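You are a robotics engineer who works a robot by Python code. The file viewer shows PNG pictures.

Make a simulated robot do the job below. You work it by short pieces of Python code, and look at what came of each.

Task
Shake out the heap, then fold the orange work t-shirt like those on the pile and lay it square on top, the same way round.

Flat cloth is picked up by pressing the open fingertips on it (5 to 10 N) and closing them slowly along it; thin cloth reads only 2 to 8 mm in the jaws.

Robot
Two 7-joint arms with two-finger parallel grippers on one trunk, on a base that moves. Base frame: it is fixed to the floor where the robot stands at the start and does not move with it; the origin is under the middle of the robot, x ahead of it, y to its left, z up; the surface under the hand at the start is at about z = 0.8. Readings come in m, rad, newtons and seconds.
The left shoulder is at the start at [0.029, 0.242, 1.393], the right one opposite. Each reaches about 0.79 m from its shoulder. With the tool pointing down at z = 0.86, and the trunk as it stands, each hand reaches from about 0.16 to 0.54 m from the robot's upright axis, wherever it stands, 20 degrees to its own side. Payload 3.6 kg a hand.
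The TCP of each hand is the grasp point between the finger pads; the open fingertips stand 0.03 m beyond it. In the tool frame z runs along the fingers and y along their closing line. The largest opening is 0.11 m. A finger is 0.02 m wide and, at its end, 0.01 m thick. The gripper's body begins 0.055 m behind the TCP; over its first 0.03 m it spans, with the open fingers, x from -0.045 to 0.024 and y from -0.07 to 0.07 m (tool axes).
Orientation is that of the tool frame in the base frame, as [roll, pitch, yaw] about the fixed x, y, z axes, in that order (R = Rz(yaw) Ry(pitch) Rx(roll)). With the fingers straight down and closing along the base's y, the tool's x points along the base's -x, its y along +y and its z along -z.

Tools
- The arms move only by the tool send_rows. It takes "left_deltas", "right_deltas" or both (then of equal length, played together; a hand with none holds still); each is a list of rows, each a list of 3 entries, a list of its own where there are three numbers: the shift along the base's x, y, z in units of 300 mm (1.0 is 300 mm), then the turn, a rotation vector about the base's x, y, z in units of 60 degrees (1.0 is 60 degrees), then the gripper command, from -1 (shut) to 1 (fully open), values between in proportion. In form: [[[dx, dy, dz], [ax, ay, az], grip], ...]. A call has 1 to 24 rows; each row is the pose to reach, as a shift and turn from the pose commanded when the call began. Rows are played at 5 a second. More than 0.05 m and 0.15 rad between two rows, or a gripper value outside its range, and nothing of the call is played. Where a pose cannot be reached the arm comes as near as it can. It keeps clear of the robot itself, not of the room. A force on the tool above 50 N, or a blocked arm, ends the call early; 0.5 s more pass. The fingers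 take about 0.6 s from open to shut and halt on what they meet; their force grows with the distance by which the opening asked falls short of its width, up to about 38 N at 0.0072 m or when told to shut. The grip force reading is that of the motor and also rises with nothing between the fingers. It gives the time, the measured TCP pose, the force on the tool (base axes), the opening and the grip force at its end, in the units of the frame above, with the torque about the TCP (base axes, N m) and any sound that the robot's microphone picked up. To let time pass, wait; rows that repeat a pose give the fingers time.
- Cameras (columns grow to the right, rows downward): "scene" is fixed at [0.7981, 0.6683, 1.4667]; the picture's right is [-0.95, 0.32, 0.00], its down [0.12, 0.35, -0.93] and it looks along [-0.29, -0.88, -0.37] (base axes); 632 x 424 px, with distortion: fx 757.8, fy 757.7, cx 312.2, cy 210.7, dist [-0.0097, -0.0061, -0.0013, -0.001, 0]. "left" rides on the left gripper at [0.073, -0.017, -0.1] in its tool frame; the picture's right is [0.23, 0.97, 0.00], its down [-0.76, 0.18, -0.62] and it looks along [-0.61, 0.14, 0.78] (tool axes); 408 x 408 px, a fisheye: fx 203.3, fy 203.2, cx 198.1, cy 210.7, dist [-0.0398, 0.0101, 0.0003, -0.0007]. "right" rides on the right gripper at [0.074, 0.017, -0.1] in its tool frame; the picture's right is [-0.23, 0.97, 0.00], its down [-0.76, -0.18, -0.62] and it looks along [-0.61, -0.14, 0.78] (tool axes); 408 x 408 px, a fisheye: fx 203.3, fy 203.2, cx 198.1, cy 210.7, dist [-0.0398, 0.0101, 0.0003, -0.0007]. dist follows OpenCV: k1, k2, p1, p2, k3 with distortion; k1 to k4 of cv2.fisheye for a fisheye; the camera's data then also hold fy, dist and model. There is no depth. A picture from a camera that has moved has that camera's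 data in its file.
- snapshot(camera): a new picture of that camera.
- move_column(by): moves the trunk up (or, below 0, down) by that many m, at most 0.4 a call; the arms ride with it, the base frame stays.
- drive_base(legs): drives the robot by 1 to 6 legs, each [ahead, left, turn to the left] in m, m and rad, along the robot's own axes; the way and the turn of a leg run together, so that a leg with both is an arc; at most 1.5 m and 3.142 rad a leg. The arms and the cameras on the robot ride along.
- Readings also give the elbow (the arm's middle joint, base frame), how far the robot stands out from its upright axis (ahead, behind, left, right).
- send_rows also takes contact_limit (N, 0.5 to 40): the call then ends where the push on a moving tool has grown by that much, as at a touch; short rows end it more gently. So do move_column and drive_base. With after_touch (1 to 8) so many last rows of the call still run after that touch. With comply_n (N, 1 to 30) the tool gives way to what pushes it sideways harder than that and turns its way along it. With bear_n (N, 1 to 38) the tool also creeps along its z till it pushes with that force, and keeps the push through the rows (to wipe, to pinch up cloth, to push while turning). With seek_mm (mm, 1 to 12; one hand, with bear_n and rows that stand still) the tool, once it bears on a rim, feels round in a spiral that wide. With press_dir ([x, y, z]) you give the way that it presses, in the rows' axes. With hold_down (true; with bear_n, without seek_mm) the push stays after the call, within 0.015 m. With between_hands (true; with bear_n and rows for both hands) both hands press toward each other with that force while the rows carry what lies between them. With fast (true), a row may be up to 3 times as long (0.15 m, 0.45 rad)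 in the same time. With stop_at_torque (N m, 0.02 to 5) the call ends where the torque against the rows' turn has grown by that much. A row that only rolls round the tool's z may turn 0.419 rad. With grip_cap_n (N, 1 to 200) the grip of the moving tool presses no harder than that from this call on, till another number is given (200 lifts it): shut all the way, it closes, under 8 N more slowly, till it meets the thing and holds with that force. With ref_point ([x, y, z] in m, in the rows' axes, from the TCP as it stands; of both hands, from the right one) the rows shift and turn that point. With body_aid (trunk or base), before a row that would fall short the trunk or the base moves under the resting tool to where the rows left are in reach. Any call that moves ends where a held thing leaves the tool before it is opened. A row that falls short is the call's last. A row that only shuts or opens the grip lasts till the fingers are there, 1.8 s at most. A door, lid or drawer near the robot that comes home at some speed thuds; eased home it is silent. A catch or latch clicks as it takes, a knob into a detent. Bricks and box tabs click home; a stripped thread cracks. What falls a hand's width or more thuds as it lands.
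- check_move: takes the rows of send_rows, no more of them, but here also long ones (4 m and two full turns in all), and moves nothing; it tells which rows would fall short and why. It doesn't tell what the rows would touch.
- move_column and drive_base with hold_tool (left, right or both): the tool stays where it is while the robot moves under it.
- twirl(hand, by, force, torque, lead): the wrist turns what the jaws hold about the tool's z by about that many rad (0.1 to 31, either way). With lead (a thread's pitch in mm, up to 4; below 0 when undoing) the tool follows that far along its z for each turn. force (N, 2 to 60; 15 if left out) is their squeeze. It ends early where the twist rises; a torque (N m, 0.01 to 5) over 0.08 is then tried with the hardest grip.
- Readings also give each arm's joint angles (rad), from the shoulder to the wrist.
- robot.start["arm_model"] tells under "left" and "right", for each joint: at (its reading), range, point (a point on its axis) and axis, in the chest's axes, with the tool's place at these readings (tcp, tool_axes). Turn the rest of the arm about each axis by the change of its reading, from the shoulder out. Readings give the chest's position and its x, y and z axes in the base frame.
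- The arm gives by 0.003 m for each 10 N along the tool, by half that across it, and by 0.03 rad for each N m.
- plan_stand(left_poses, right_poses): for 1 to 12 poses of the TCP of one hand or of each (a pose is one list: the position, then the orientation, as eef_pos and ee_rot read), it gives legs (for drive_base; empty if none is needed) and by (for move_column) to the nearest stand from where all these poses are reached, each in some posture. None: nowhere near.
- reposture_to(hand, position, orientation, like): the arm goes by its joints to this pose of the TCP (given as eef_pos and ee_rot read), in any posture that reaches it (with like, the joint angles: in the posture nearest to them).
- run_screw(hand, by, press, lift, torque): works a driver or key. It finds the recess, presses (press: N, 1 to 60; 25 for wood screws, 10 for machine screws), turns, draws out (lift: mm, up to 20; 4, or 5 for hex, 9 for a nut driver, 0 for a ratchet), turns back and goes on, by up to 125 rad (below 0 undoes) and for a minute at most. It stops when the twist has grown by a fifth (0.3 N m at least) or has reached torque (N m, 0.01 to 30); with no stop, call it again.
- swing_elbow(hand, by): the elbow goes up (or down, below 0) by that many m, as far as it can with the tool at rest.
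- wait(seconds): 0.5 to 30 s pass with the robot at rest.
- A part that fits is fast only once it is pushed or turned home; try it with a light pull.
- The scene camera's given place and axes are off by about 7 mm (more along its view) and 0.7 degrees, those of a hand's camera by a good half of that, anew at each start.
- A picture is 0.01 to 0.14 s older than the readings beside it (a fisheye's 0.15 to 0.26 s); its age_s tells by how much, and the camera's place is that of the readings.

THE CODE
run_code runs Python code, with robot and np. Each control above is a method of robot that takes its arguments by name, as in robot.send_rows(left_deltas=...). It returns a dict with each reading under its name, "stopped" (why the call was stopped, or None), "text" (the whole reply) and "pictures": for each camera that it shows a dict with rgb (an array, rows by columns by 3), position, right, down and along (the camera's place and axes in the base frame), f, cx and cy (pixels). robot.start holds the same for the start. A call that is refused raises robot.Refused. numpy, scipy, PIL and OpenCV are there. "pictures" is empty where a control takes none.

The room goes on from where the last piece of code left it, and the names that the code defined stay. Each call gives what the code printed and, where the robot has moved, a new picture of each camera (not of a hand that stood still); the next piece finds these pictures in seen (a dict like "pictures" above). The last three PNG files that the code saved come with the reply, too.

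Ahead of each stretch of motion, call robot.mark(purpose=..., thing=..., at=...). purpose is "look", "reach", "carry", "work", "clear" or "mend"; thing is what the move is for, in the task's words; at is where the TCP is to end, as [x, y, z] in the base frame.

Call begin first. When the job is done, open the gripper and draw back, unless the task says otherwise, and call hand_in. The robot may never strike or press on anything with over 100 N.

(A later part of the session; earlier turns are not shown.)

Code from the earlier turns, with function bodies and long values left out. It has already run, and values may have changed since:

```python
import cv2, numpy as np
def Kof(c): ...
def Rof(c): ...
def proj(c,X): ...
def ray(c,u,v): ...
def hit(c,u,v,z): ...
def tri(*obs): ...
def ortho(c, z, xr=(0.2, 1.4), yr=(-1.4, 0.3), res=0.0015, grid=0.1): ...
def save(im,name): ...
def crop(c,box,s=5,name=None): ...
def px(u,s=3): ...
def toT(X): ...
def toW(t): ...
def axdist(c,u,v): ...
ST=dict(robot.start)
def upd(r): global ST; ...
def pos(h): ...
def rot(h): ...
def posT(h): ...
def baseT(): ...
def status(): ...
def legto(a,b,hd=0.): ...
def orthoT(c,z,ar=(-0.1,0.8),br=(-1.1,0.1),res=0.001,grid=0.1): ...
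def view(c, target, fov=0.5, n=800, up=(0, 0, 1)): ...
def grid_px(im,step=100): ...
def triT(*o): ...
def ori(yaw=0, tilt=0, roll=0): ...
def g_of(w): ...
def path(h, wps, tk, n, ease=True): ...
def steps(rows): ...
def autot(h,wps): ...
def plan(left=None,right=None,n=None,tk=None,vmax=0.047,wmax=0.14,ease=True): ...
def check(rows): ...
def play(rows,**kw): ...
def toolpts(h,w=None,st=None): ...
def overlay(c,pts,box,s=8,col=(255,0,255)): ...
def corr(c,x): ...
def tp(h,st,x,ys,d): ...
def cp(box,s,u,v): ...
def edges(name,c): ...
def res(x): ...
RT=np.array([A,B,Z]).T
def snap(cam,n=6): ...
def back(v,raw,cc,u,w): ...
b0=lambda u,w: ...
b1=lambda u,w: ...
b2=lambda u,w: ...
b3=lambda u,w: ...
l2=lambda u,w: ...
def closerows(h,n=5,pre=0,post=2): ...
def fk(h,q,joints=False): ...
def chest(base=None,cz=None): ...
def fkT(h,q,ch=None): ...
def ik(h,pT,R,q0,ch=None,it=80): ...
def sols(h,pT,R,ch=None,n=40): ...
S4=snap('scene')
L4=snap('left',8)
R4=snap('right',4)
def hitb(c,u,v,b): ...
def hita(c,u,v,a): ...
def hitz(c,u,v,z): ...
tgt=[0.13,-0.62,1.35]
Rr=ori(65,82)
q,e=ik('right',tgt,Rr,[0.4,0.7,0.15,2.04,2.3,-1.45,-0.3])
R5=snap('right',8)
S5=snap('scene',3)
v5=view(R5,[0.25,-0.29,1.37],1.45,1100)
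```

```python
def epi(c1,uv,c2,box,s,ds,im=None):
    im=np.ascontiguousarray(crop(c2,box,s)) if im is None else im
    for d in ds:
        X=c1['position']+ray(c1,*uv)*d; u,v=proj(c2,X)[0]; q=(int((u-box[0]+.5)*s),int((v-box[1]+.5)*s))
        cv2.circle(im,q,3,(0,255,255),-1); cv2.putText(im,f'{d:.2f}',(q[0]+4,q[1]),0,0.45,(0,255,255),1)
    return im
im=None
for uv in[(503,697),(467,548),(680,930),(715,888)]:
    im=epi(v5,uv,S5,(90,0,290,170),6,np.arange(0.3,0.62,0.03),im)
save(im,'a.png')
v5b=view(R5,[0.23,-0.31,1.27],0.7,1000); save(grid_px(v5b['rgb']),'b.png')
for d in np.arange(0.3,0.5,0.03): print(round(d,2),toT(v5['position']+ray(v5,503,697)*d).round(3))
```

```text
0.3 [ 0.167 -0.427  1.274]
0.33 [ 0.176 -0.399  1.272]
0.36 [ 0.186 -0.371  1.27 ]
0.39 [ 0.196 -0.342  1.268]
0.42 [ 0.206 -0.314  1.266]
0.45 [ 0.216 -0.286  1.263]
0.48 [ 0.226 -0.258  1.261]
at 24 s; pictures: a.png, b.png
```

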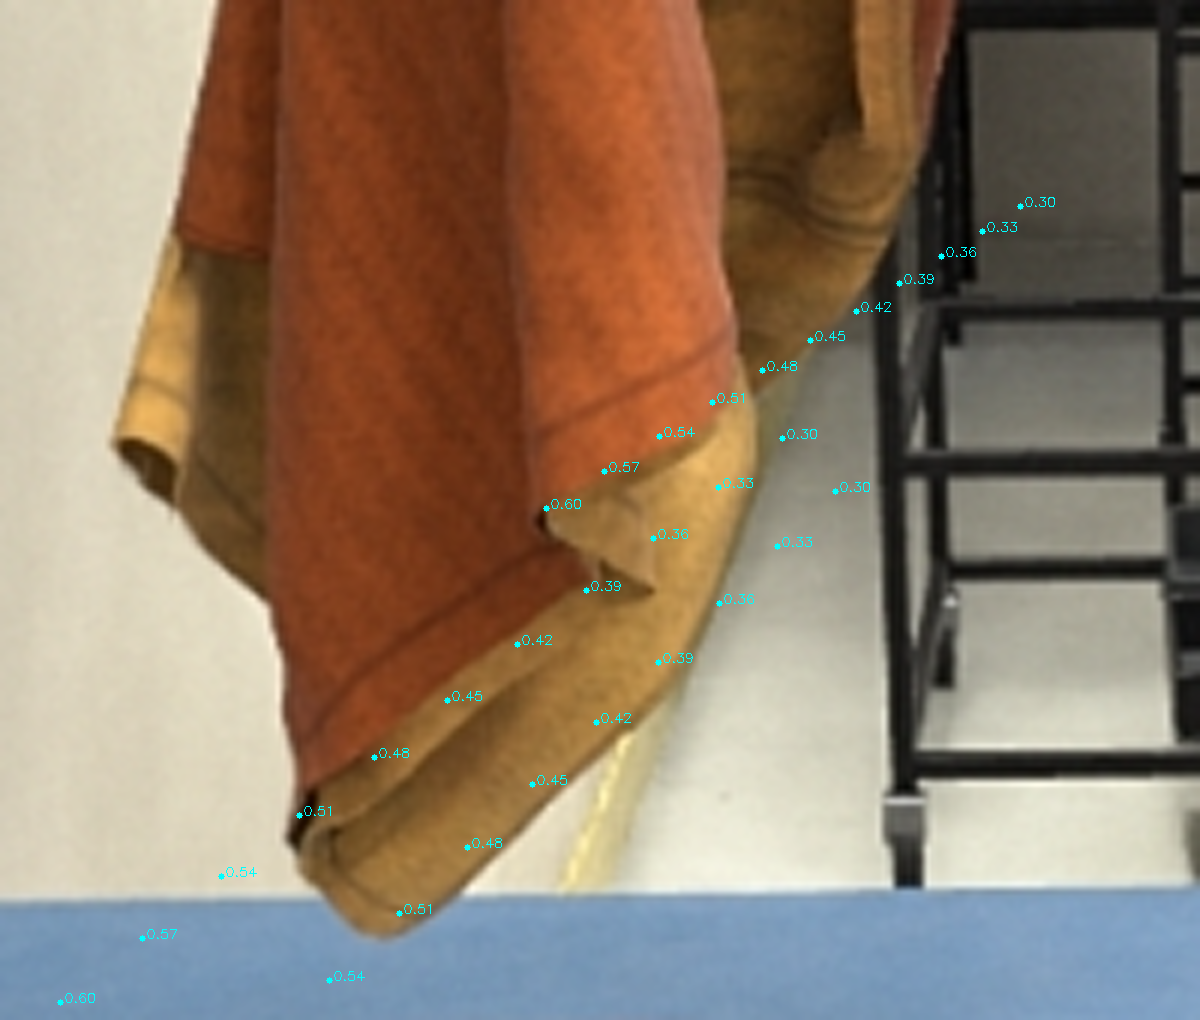

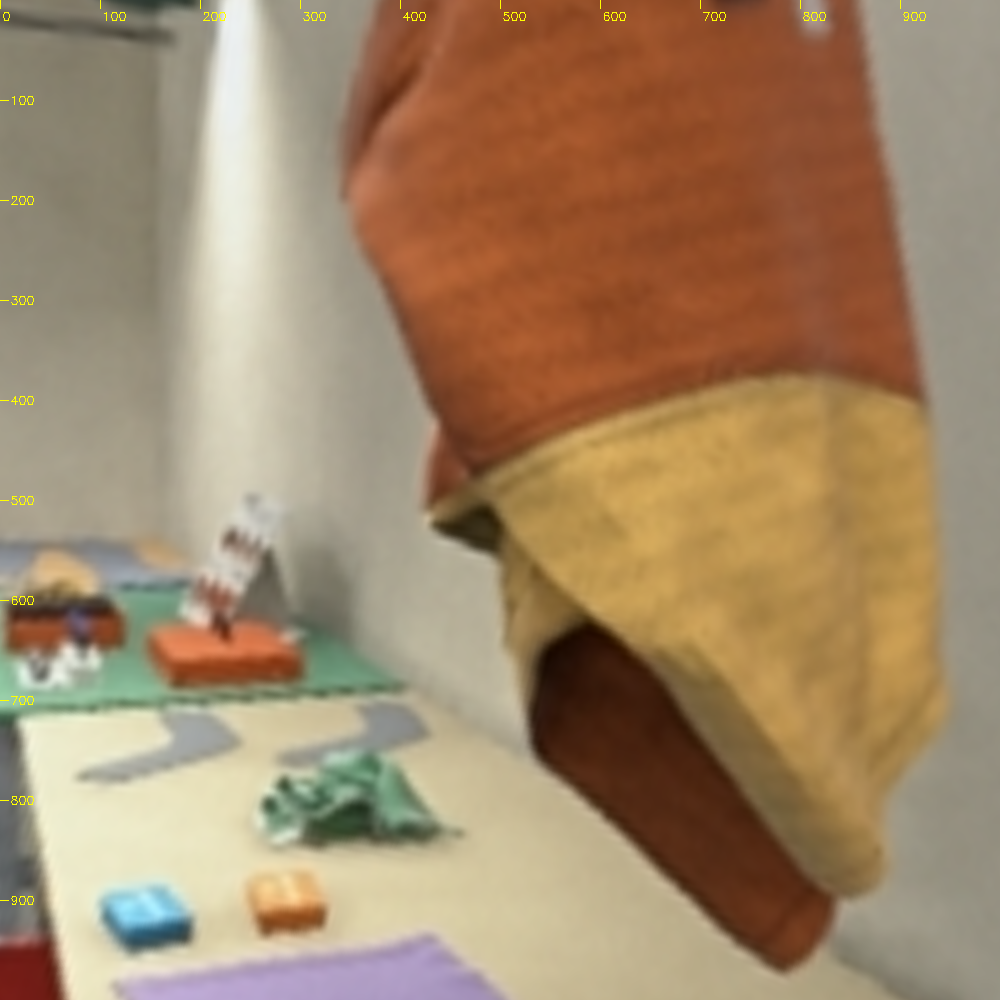

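```python
sc=lambda u,v:(S5,*cp((90,0),6,u,v))
print('shoulder',triT((v5b,480,478),sc(885,245)))
print('armhole low',triT((v5b,928,405),sc(178,232)))
print('cuff low',triT((v5b,948,715),sc(118,442)))
print('cuff top',triT((v5b,862,893),sc(275,605)))
print('seam mid',triT((v5b,420,380),sc(935,90)),triT((v5b,400,320),sc(950,10)))
print('bottom',triT((v5b,785,970),sc(390,938)))
im=None
for uv in[(480,478),(420,380),(928,405),(680,650),(862,893)]:
    im=epi(v5b,uv,S5,(90,0,290,170),6,np.arange(0.33,0.5,0.02),im)
save(im,'a.png')
```

```text
shoulder (array([ 0.202, -0.363,  1.277]), array([0.0027, 0.0027]))
armhole low (array([ 0.379, -0.329,  1.292]), array([0.0077, 0.0077]))
cuff low (array([ 0.394, -0.338,  1.211]), array([0.0194, 0.0194]))
cuff top (array([ 0.354, -0.353,  1.162]), array([0.0241, 0.0241]))
seam mid (array([ 0.185, -0.368,  1.31 ]), array([0.0041, 0.0041])) (array([ 0.181, -0.365,  1.328]), array([0.0064, 0.0064]))
bottom (array([ 0.337, -0.312,  1.101]), array([0.0007, 0.0007]))
at 24 s; pictures: a.png
```

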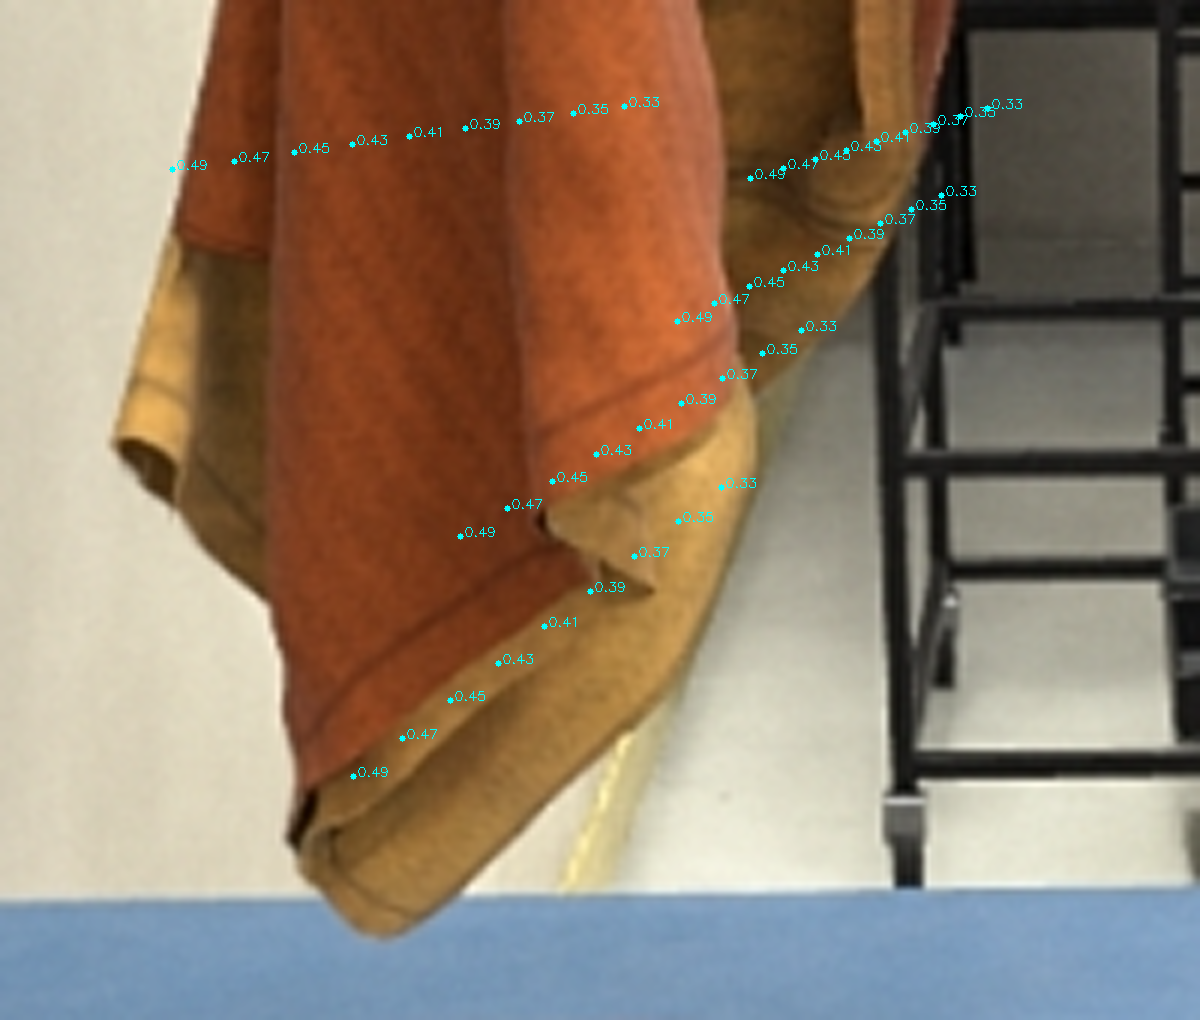

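```python
rows=plan(right=[([0.105,-0.50,1.31],ori(48,90),g_of(0.09)),([0.125,-0.405,1.285],ori(30,95),g_of(0.075))])
check(rows)
rows2=plan(right=[([0.105,-0.50,1.31],ori(48,90),g_of(0.09)),([0.125,-0.405,1.285],ori(30,95),g_of(0.075)),([0.195,-0.366,1.288],None,None)])
check(rows2)
```

```text
7 rows: every row is in reach
12 rows: every row is in reach
at 24 s; pictures: scene
```

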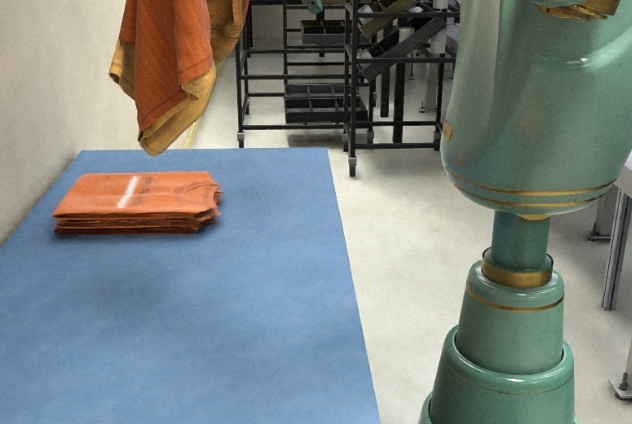

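```python
robot.mark(purpose='reach',thing='t-shirt (right shoulder)',at=toW([0.195,-0.366,1.288]).tolist())
play(rows); status()
R6=snap('right',6); S6=snap('scene',3)
v6=view(R6,[0.2,-0.365,1.29],1.3,1000); save(grid_px(v6['rgb']),'a.png'); crop(S6,(150,0,400,150),5,'b.png')
```

```text
stopped None t 26.6 base [-0.292 -0.37  -0.019] chest z 1.3934
left T [ 0.2207 -0.2798  1.6567] z [ 0.83 -0.49 -0.26] y [ 0.51  0.86 -0.  ] F [ 1.7  1.2 -3.3] w 0.0061 gf 20.7 elb [0.  0.  1.5] q [ 1.91  0.53 -0.9   1.64  1.6  -1.55  1.06]
right T [ 0.1244 -0.4054  1.2852] z [0.86 0.5  0.09] y [-0.5   0.87  0.  ] F [0.5 0.  0.5] w 0.0749 gf 0.2 elb [-0.23 -0.61  1.08] q [ 0.05  0.02 -0.5   2.36  0.27 -0.84  0.22]
at 27 s; pictures: scene, right, a.png, b.png
```

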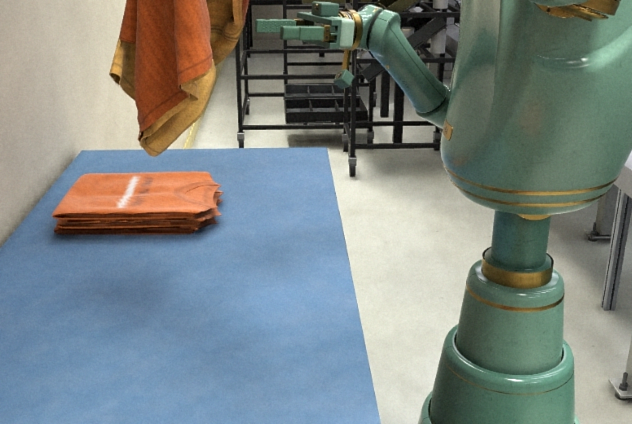

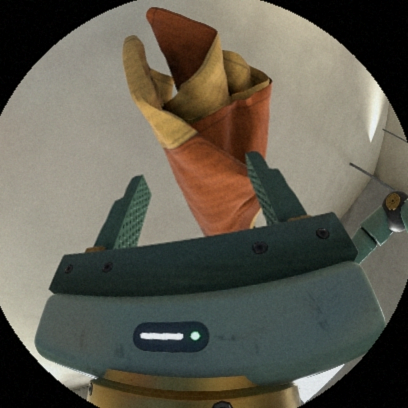

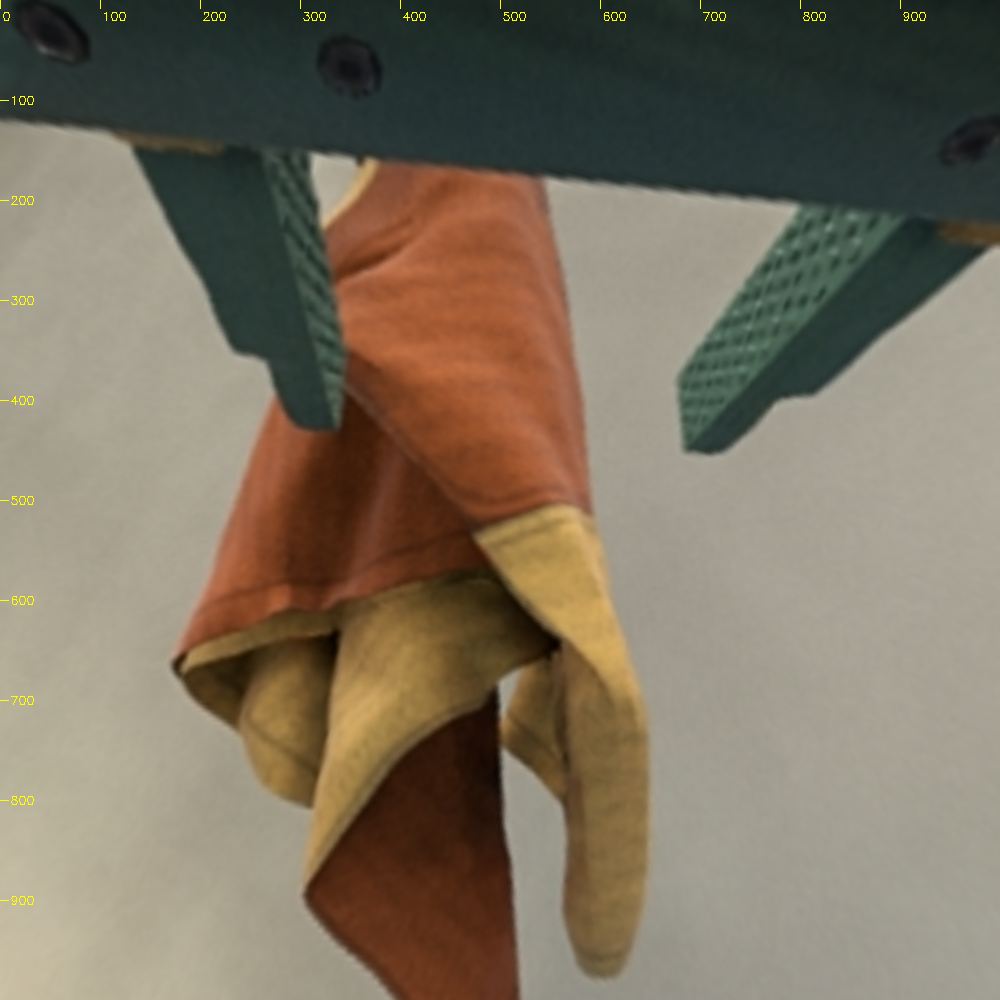

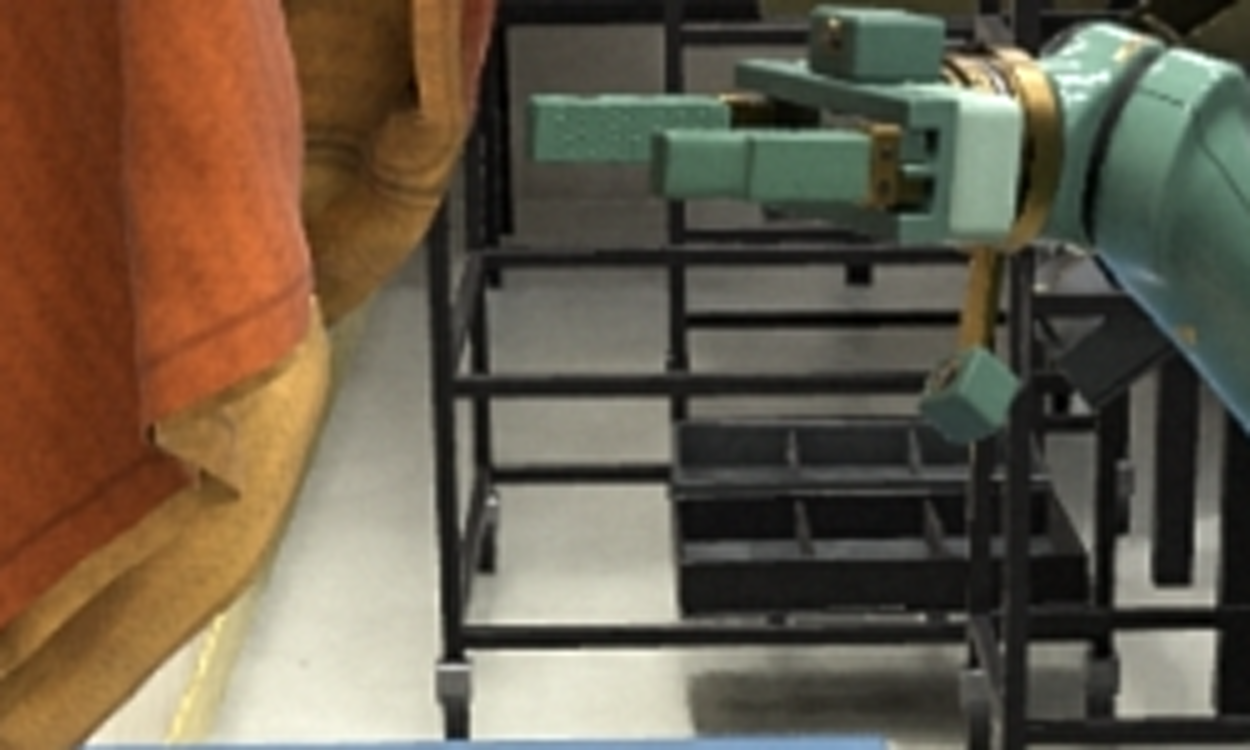

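```python
print('shoulder',triT((v5b,480,478),sc(885,245),(v6,474,534)),triT((v5b,480,478),(v6,474,534)))
print('armhole front',triT((v5b,790,373),(v6,560,505)))
for u,w in[(420,380),(380,280),(345,200)]:
    best=min(((tri((v5b,u,w),(v6,474-t*(474-345),534-t*(534-385)))[1][0],t) for t in np.arange(0,2,0.02)))
    t=best[1]; print('seam',round(t,2),triT((v5b,u,w),(v6,474-t*(474-345),534-t*(534-385))))
print('hem fold',triT((v5b,430,520),(v6,176,665)))
print('body edge',triT((v5b,535,750),(v6,305,893)))
```

```text
shoulder (array([ 0.202, -0.357,  1.278]), array([0.003 , 0.0034, 0.0025])) (array([ 0.205, -0.355,  1.28 ]), array([0.0016, 0.0016]))
armhole front (array([ 0.298, -0.358,  1.318]), array([0.0107, 0.0107]))
seam 0.5 (array([ 0.195, -0.336,  1.307]), array([0.0002, 0.0002]))
seam 0.98 (array([ 0.19 , -0.312,  1.337]), array([0.0003, 0.0003]))
seam 1.34 (array([ 0.186, -0.292,  1.363]), array([0.0001, 0.0001]))
hem fold (array([ 0.245, -0.196,  1.257]), array([0.0026, 0.0026]))
body edge (array([ 0.264, -0.26 ,  1.175]), array([0.0001, 0.0001]))
at 27 s; pictures: none, as the robot has not moved
```

```python
rows=plan(right=[([0.155,-0.368,1.283],ori(20,95,18),g_of(0.065)),([0.198,-0.353,1.285],ori(18,95,25),g_of(0.05))],n=6)
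print(steps(rows['right']))
r=robot.check_move(right_deltas=rows['right']); print(r['text'])
if 'every row is in reach' in r['text']:
    play(rows); status()
    R7=snap('right',4); S7=snap('scene',3)
    v7=view(R7,[0.2,-0.355,1.29],1.3,900); save(grid_px(v7['rgb']),'a.png'); crop(S7,(150,0,400,150),5,'b.png')
```

```text
(np.float64(0.024680687368642717), np.float64(0.10515244269789069))
every row is in reach
stopped None t 28.9 base [-0.292 -0.37  -0.019] chest z 1.3929
left T [ 0.2209 -0.2799  1.6567] z [ 0.83 -0.49 -0.26] y [ 0.51  0.86 -0.  ] F [ 1.3  1.  -3.4] w 0.0061 gf 20.8 elb [0.  0.  1.5] q [ 1.91  0.53 -0.9   1.64  1.6  -1.55  1.06]
right T [ 0.1985 -0.3529  1.2849] z [0.95 0.31 0.08] y [-0.25  0.87 -0.42] F [ 0.3 -0.3  0.3] w 0.05 gf 0.0 elb [-0.16 -0.56  1.1 ] q [ 0.29 -0.11 -0.65  2.01 -0.29 -0.84  0.23]
at 31 s; pictures: scene, right, a.png, b.png
```

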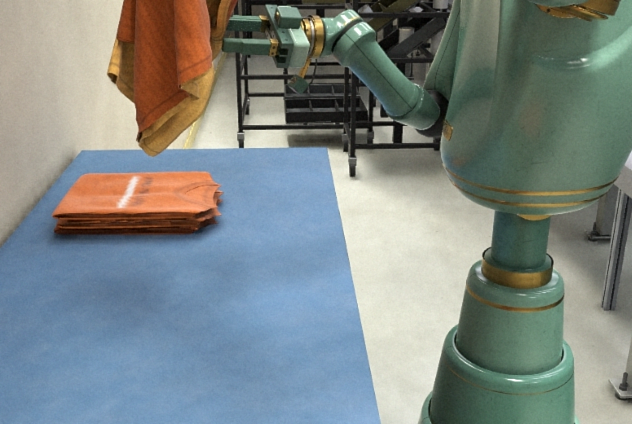

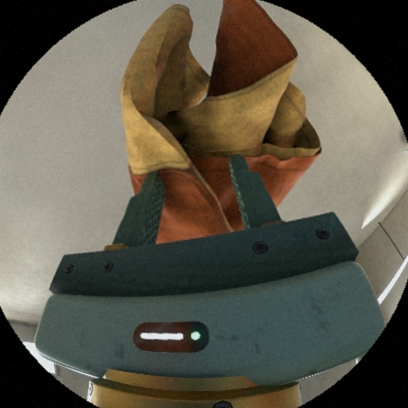

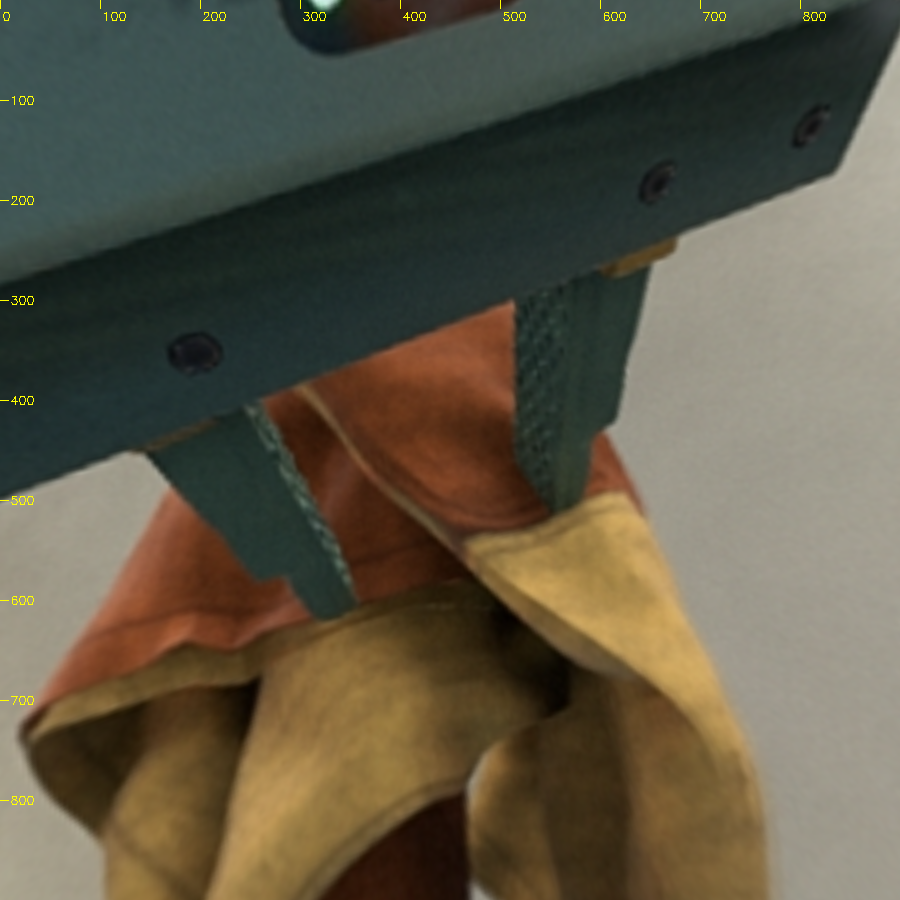

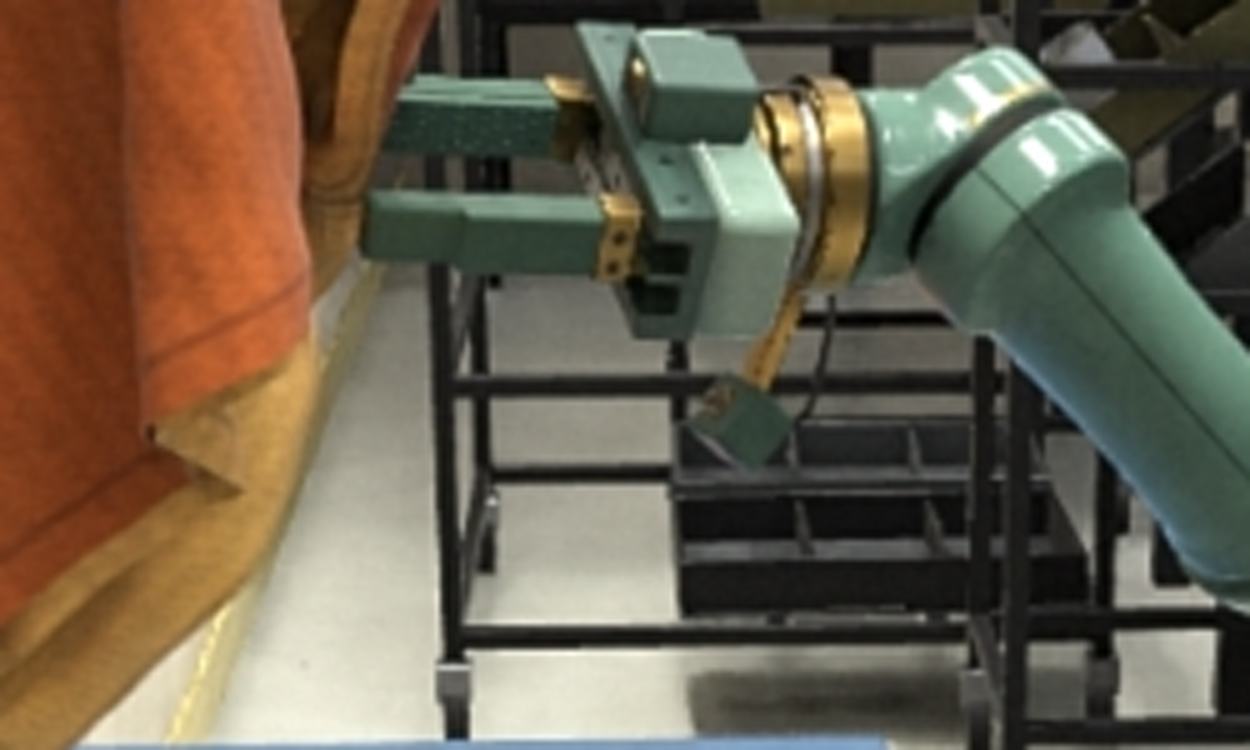

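```python
def intool(h,pT): return rot(h).inv().apply(toW(pT)-pos(h)).round(4)
s7=lambda u,v:(S7,*cp((150,0),5,u,v))
X,e=triT((v7,465,543),s7(362,212)); print(X,e,intool('right',X))
X,e=triT((v7,330,420),s7(395,90)); print(X,e,intool('right',X))
a=overlay(S7,toolpts('right'),(200,0,280,70),12); b=overlay(R7,toolpts('right'),(110,110,290,250),6)
save(np.hstack([a,b]),'a.png')
```

```text
[ 0.222 -0.35   1.277] [0.0032 0.0032] [ 0.0109 -0.0001  0.0224]
[ 0.208 -0.317  1.317] [0.0021 0.0021] [-0.0406  0.0154  0.0229]
at 31 s; pictures: none, as the robot has not moved
```

View /workdir/runs/start0/a.png

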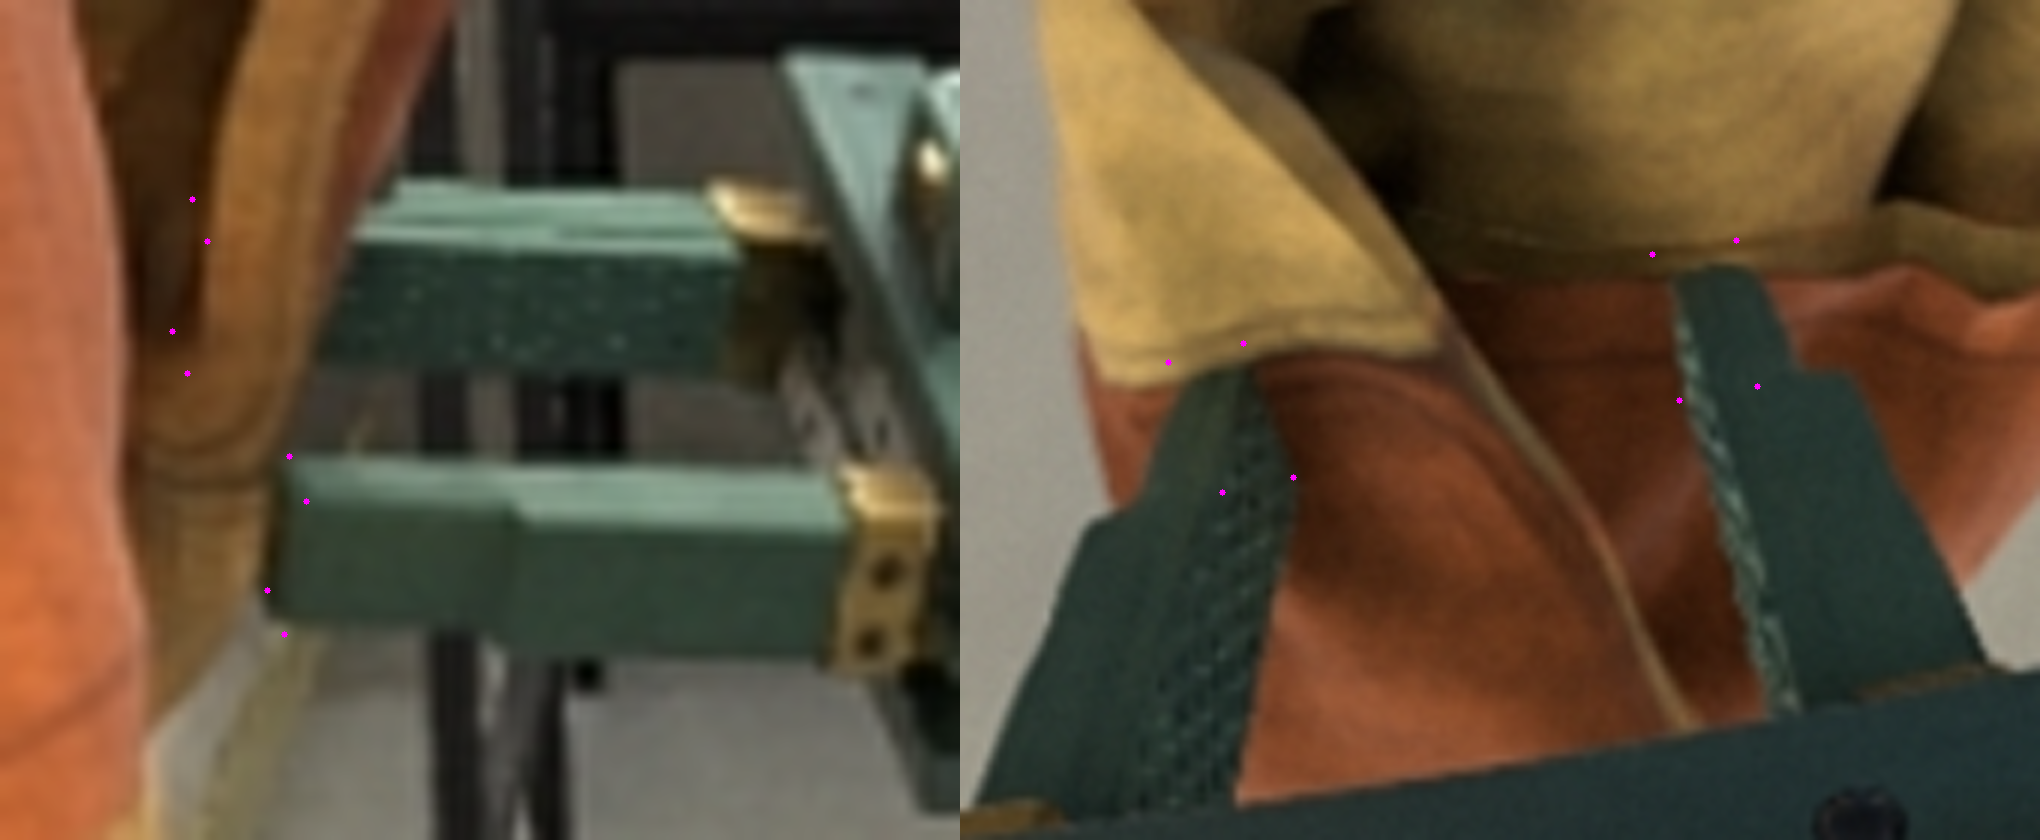

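```python
rows=plan(right=[([0.200,-0.357,1.283],ori(2,95,25),g_of(0.085))],n=4)
r=robot.check_move(right_deltas=rows['right']); print(r['text'])
if 'every row is in reach' in r['text']:
    robot.mark(purpose='reach',thing='t-shirt (right shoulder)',at=toW([0.2,-0.357,1.283]).tolist())
    play(rows); status()
    R7=snap('right',4); S7=snap('scene',3)
    a=overlay(S7,toolpts('right'),(200,0,280,70),12); b=overlay(R7,toolpts('right'),(110,110,290,250),6)
    save(np.hstack([grid_px(a),grid_px(b)]),'a.png')
```

```text
every row is in reach
stopped None t 34.1 base [-0.292 -0.37  -0.019] chest z 1.3928
left T [ 0.2209 -0.28    1.6567] z [ 0.83 -0.49 -0.26] y [ 0.51  0.86 -0.  ] F [ 1.7  0.8 -3.1] w 0.0061 gf 20.9 elb [0.  0.  1.5] q [ 1.91  0.53 -0.9   1.64  1.6  -1.55  1.06]
right T [ 0.1989 -0.357   1.2831] z [1.   0.03 0.09] y [ 0.01  0.91 -0.42] F [ 0.1 -0.4  0.7] w 0.085 gf 0.0 elb [-0.13 -0.56  1.11] q [ 0.41 -0.1  -0.84  1.91 -0.63 -1.21  0.74]
at 35 s; pictures: scene, right
```

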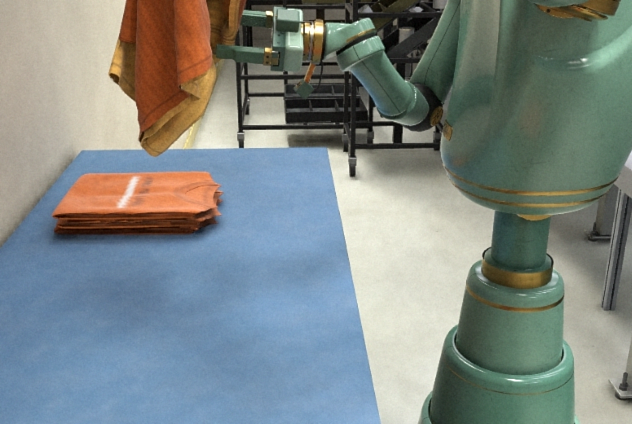

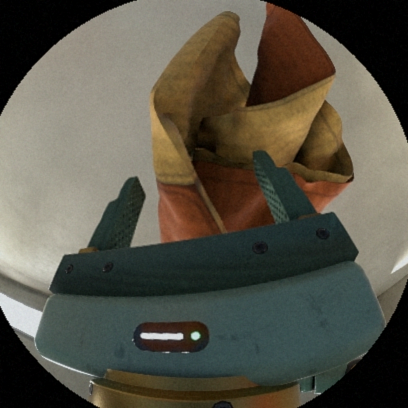

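```python
X,e=triT((R7,195,183),(S7,232,42)); print(X,e,intool('right',X))
d=intool('right',X)[2]
tg=posT('right')+RT.T@rot('right').apply([0.003,0,max(0,min(0.01,d-0.003))])
rows=plan(right=[(tg,None,g_of(0.05)),(tg,None,-1),(tg,None,-1)],n=7,tk=[0.3,0.8,1],ease=False)
play(rows); status()
R7=snap('right',3); crop(R7,(110,110,290,250),6,'a.png')
```

```text
[ 0.206 -0.356  1.276] [0.0037 0.0037] [0.0067 0.004  0.0064]
stopped None t 37.3 base [-0.292 -0.37  -0.019] chest z 1.3928
left T [ 0.2209 -0.2798  1.6567] z [ 0.83 -0.49 -0.26] y [ 0.51  0.86 -0.  ] F [ 1.7  1.  -3.3] w 0.0061 gf 20.6 elb [0.  0.  1.5] q [ 1.91  0.53 -0.9   1.64  1.61 -1.55  1.06]
right T [ 0.2026 -0.3579  1.281 ] z [1.   0.03 0.09] y [ 0.01  0.9  -0.43] F [-0.2 -0.6  0.8] w 0.0032 gf 27.9 elb [-0.13 -0.56  1.11] q [ 0.41 -0.1  -0.84  1.9  -0.63 -1.2   0.75]
at 38 s; pictures: scene, right, a.png
```

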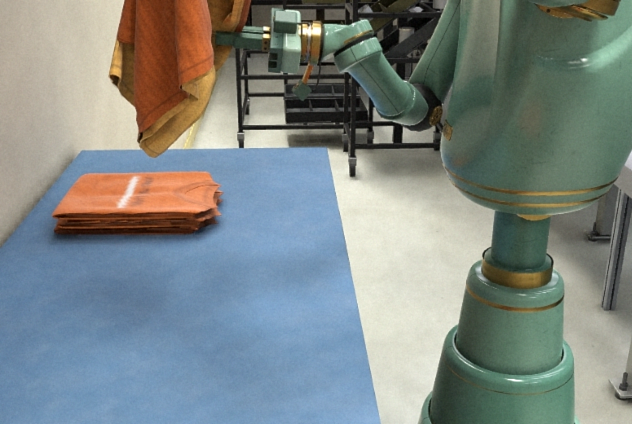

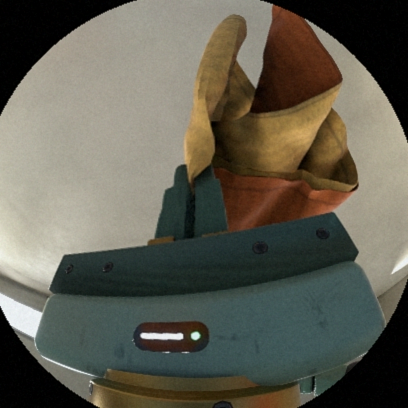

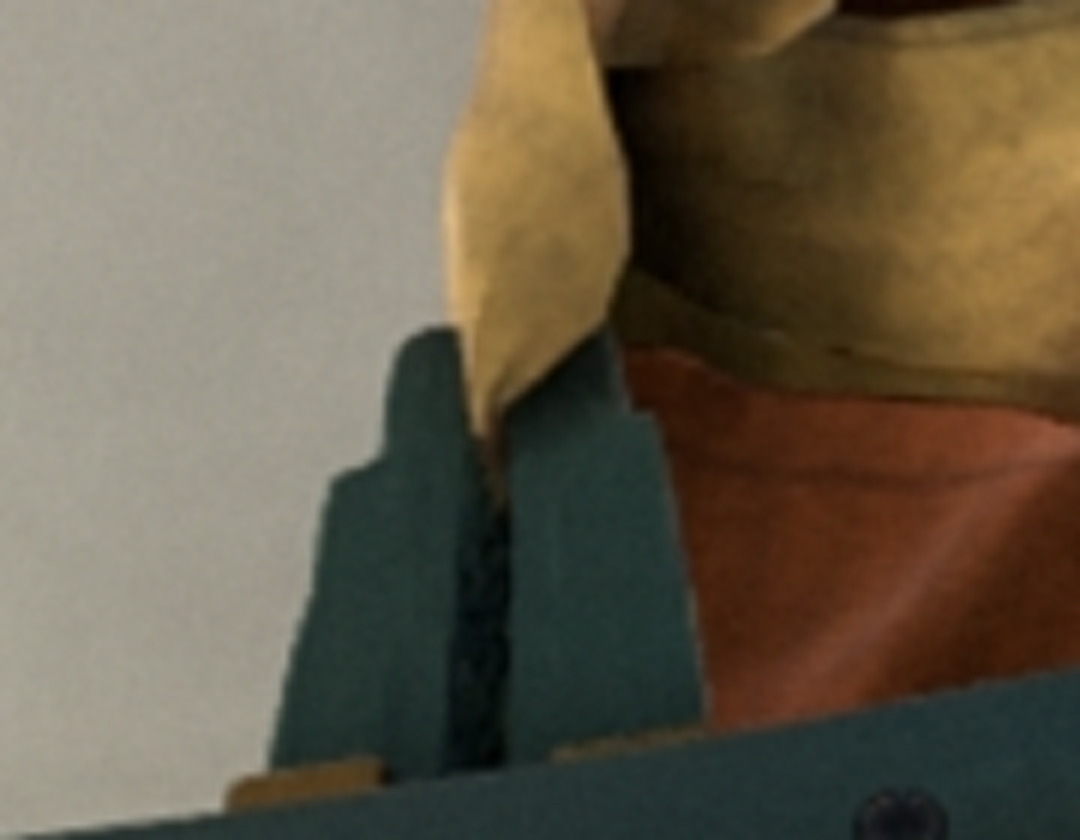

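```python
def both_check(rows):
    n=len(next(iter(rows.values()))); idx=np.unique(np.linspace(0,n-1,min(n,24)).round().astype(int))
    r=robot.check_move(**{h+'_deltas':[x[i] for i in idx] for h,x in rows.items()}); print(n,'rows:',r['text']); return 'every row is in reach' in r['text']
for yaw,tilt,roll in[(15,75,130),(25,70,120),(20,80,100)]:
    rows=plan(right=[([0.22,-0.50,1.46],ori(12,85,70),None),([0.23,-0.42,1.66],ori(yaw,tilt,roll),None)],
          left=[([0.21,-0.20,1.52],ori(-30,80),None),([0.19,-0.27,1.38],ori(-30,85),None)])
    both_check(rows)
    q,e=ik('right',[0.23,-0.42,1.66],ori(yaw,tilt,roll),ST['right_joint angles']); print(q.round(2),e)
d=[np.linalg.norm(pos('left')+np.array(l[0])*.3-pos('right')-np.array(r[0])*.3) for l,r in zip(rows['left'],rows['right'])]; print(np.round(d,2))
```

```text
18 rows: every row is in reach
[ 1.7  -0.03 -0.46  1.53  1.14 -2.17 -1.04] 1.654695773207426e-06
17 rows: every row is in reach
[ 1.75  0.06 -0.48  1.46  1.38 -2.09 -0.96] 4.170898054996833e-05
13 rows: every row is in reach
[ 1.6  -0.08 -0.34  1.61  1.03 -2.07 -0.7 ] 9.598163132185862e-06
[0.37 0.36 0.34 0.33 0.32 0.31 0.3  0.29 0.28 0.28 0.29 0.31 0.32]
at 38 s; pictures: scene
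```

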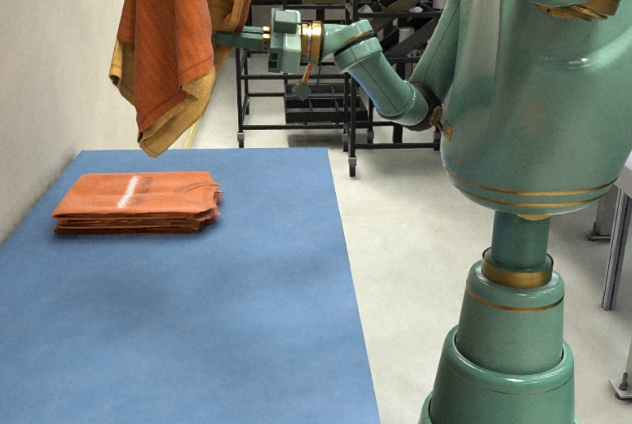

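```python
rows=plan(right=[([0.23,-0.50,1.46],ori(12,85,70),None),([0.25,-0.41,1.66],ori(20,75,125),None)],
          left=[([0.22,-0.20,1.52],ori(-35,80),None),([0.21,-0.28,1.38],ori(-40,85),None)])
if both_check(rows):
    robot.mark(purpose='work',thing='t-shirt',at=toW([0.25,-0.41,1.66]).tolist())
    play(rows); status()
    rows=plan(left=[(posT('left'),None,0),([0.14,-0.17,1.31],ori(-52,88),g_of(0.085))],n=8,tk=[0.3,1])
    if both_check(rows):
        robot.mark(purpose='clear',thing='t-shirt',at=toW([0.14,-0.17,1.31]).tolist())
        play(rows); status()
```

```text
17 rows: every row is in reach
stopped None t 42.1 base [-0.292 -0.37  -0.019] chest z 1.3945
left T [ 0.2096 -0.2808  1.38  ] z [ 0.77 -0.63 -0.09] y [ 0.64  0.77 -0.  ] F [ 2.1  1.8 -2.5] w 0.0061 gf 19.8 elb [-0.06  0.07  1.26] q [ 0.94  0.77 -0.77  2.2   0.81 -0.9   0.9 ]
right T [ 0.2499 -0.4102  1.6595] z [ 0.91  0.33 -0.26] y [-0.01 -0.61 -0.8 ] F [ 0.4 -0.1 -0.8] w 0.0032 gf 28.0 elb [ 0.04 -0.63  1.47] q [ 1.77  0.09 -0.62  1.45  1.23 -1.9  -1.02]
8 rows: every row is in reach
stopped None t 49.9 base [-0.292 -0.37  -0.019] chest z 1.3945
left T [ 0.1404 -0.1691  1.3107] z [ 0.61 -0.79 -0.03] y [ 0.79  0.61 -0.  ] F [ 2.5  1.6 -2.2] w 0.085 gf 0.0 elb [-0.19  0.17  1.37] q [ 1.11  1.42 -1.34  2.24  0.76  0.17  0.51]
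right T [ 0.2499 -0.4099  1.6592] z [ 0.91  0.33 -0.26] y [-0.01 -0.61 -0.8 ] F [ 0.3  0.3 -1.3] w 0.0032 gf 28.0 elb [ 0.04 -0.63  1.47] q [ 1.77  0.09 -0.62  1.45  1.23 -1.9  -1.02]
at 50 s; pictures: scene, right, left
```

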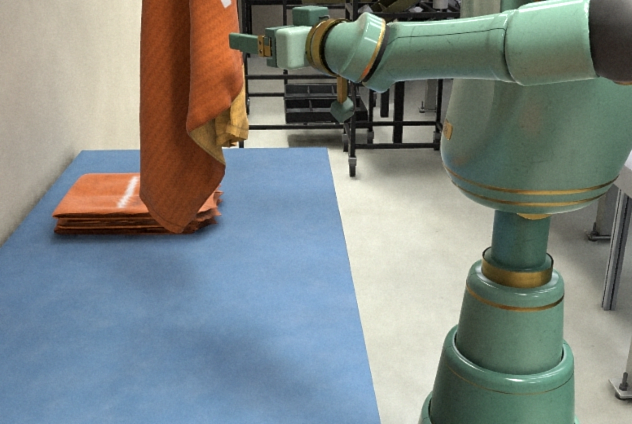

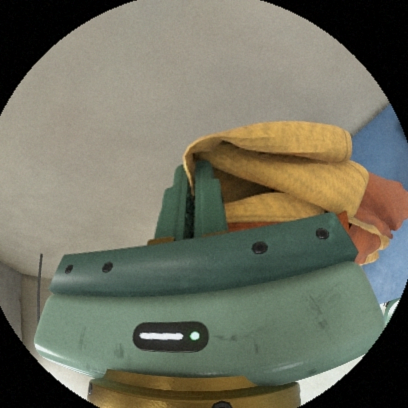

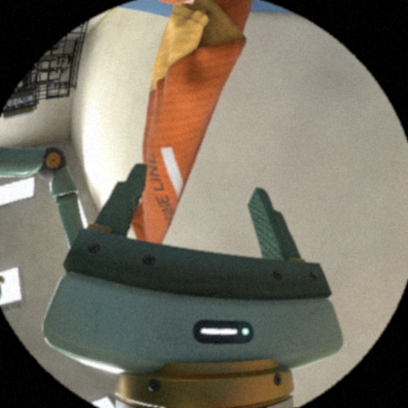

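```python
L8=snap('left',10); S8=snap('scene',4)
v8=view(L8,[0.25,-0.42,1.27],1.4,1100); save(grid_px(v8['rgb']),'a.png'); save(grid_px(crop(S8,(120,0,300,245),5)),'b.png')
print(hitb(S8,178,234,-0.42))
```

```text
[ 0.32517451 -0.42        0.91729334]
at 57 s; pictures: a.png, b.png
```

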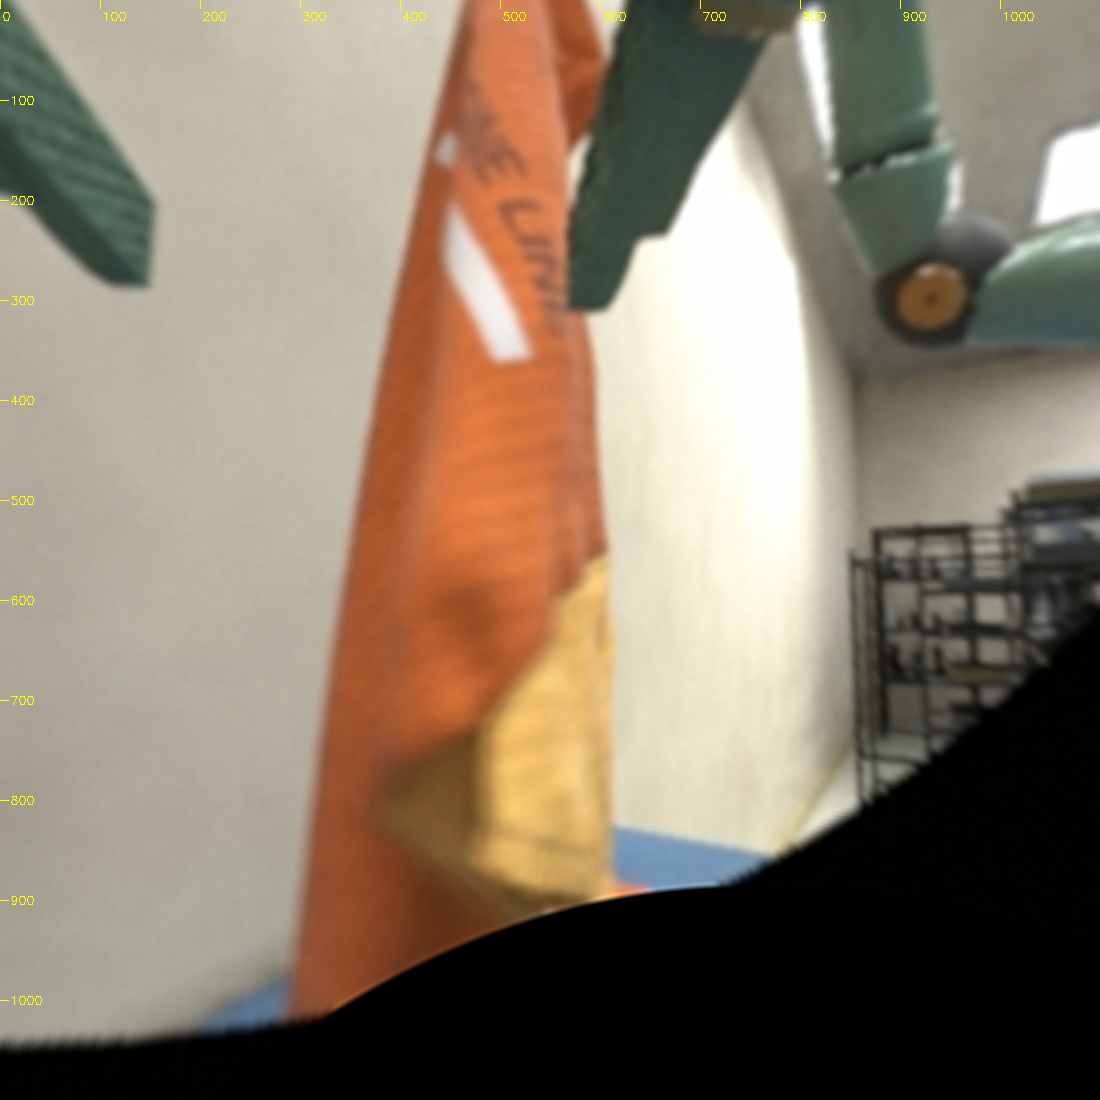

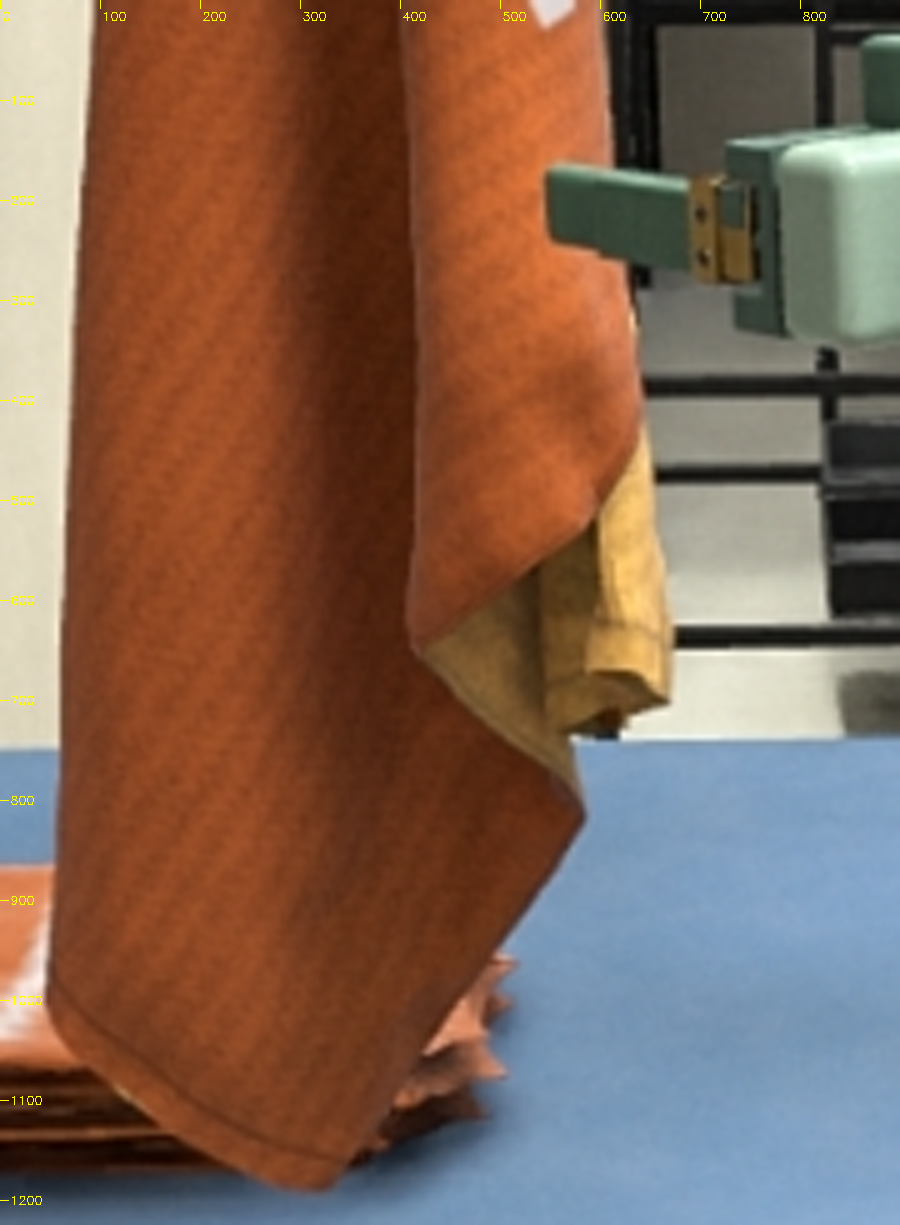

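```python
rows=plan(right=[([0.28,-0.44,1.66],ori(-15,72,100),None)],
          left=[([0.135,-0.30,1.27],ori(-35,86),g_of(0.085))],n=10)
if both_check(rows):
    robot.mark(purpose='reach',thing='t-shirt (left shoulder)',at=toW([0.135,-0.30,1.27]).tolist())
    play(rows); status()
```

```text
10 rows: every row is in reach
stopped None t 60.2 base [-0.292 -0.37  -0.019] chest z 1.3932
left T [ 0.1343 -0.3     1.2698] z [ 0.82 -0.57 -0.07] y [0.58 0.82 0.  ] F [ 1.8  1.7 -1.9] w 0.085 gf 0.1 elb [-0.17 -0.    1.12] q [ 0.25  0.47 -0.53  2.41  0.43 -0.95  0.64]
right T [ 0.28   -0.4395  1.6605] z [ 0.92 -0.25 -0.31] y [-0.34 -0.1  -0.94] F [ 0.1 -0.7 -0.8] w 0.0032 gf 27.7 elb [ 0.02 -0.56  1.5 ] q [ 1.88 -0.12 -0.68  1.1   0.9  -2.24 -0.24]
at 60 s; pictures: scene, right, left
```

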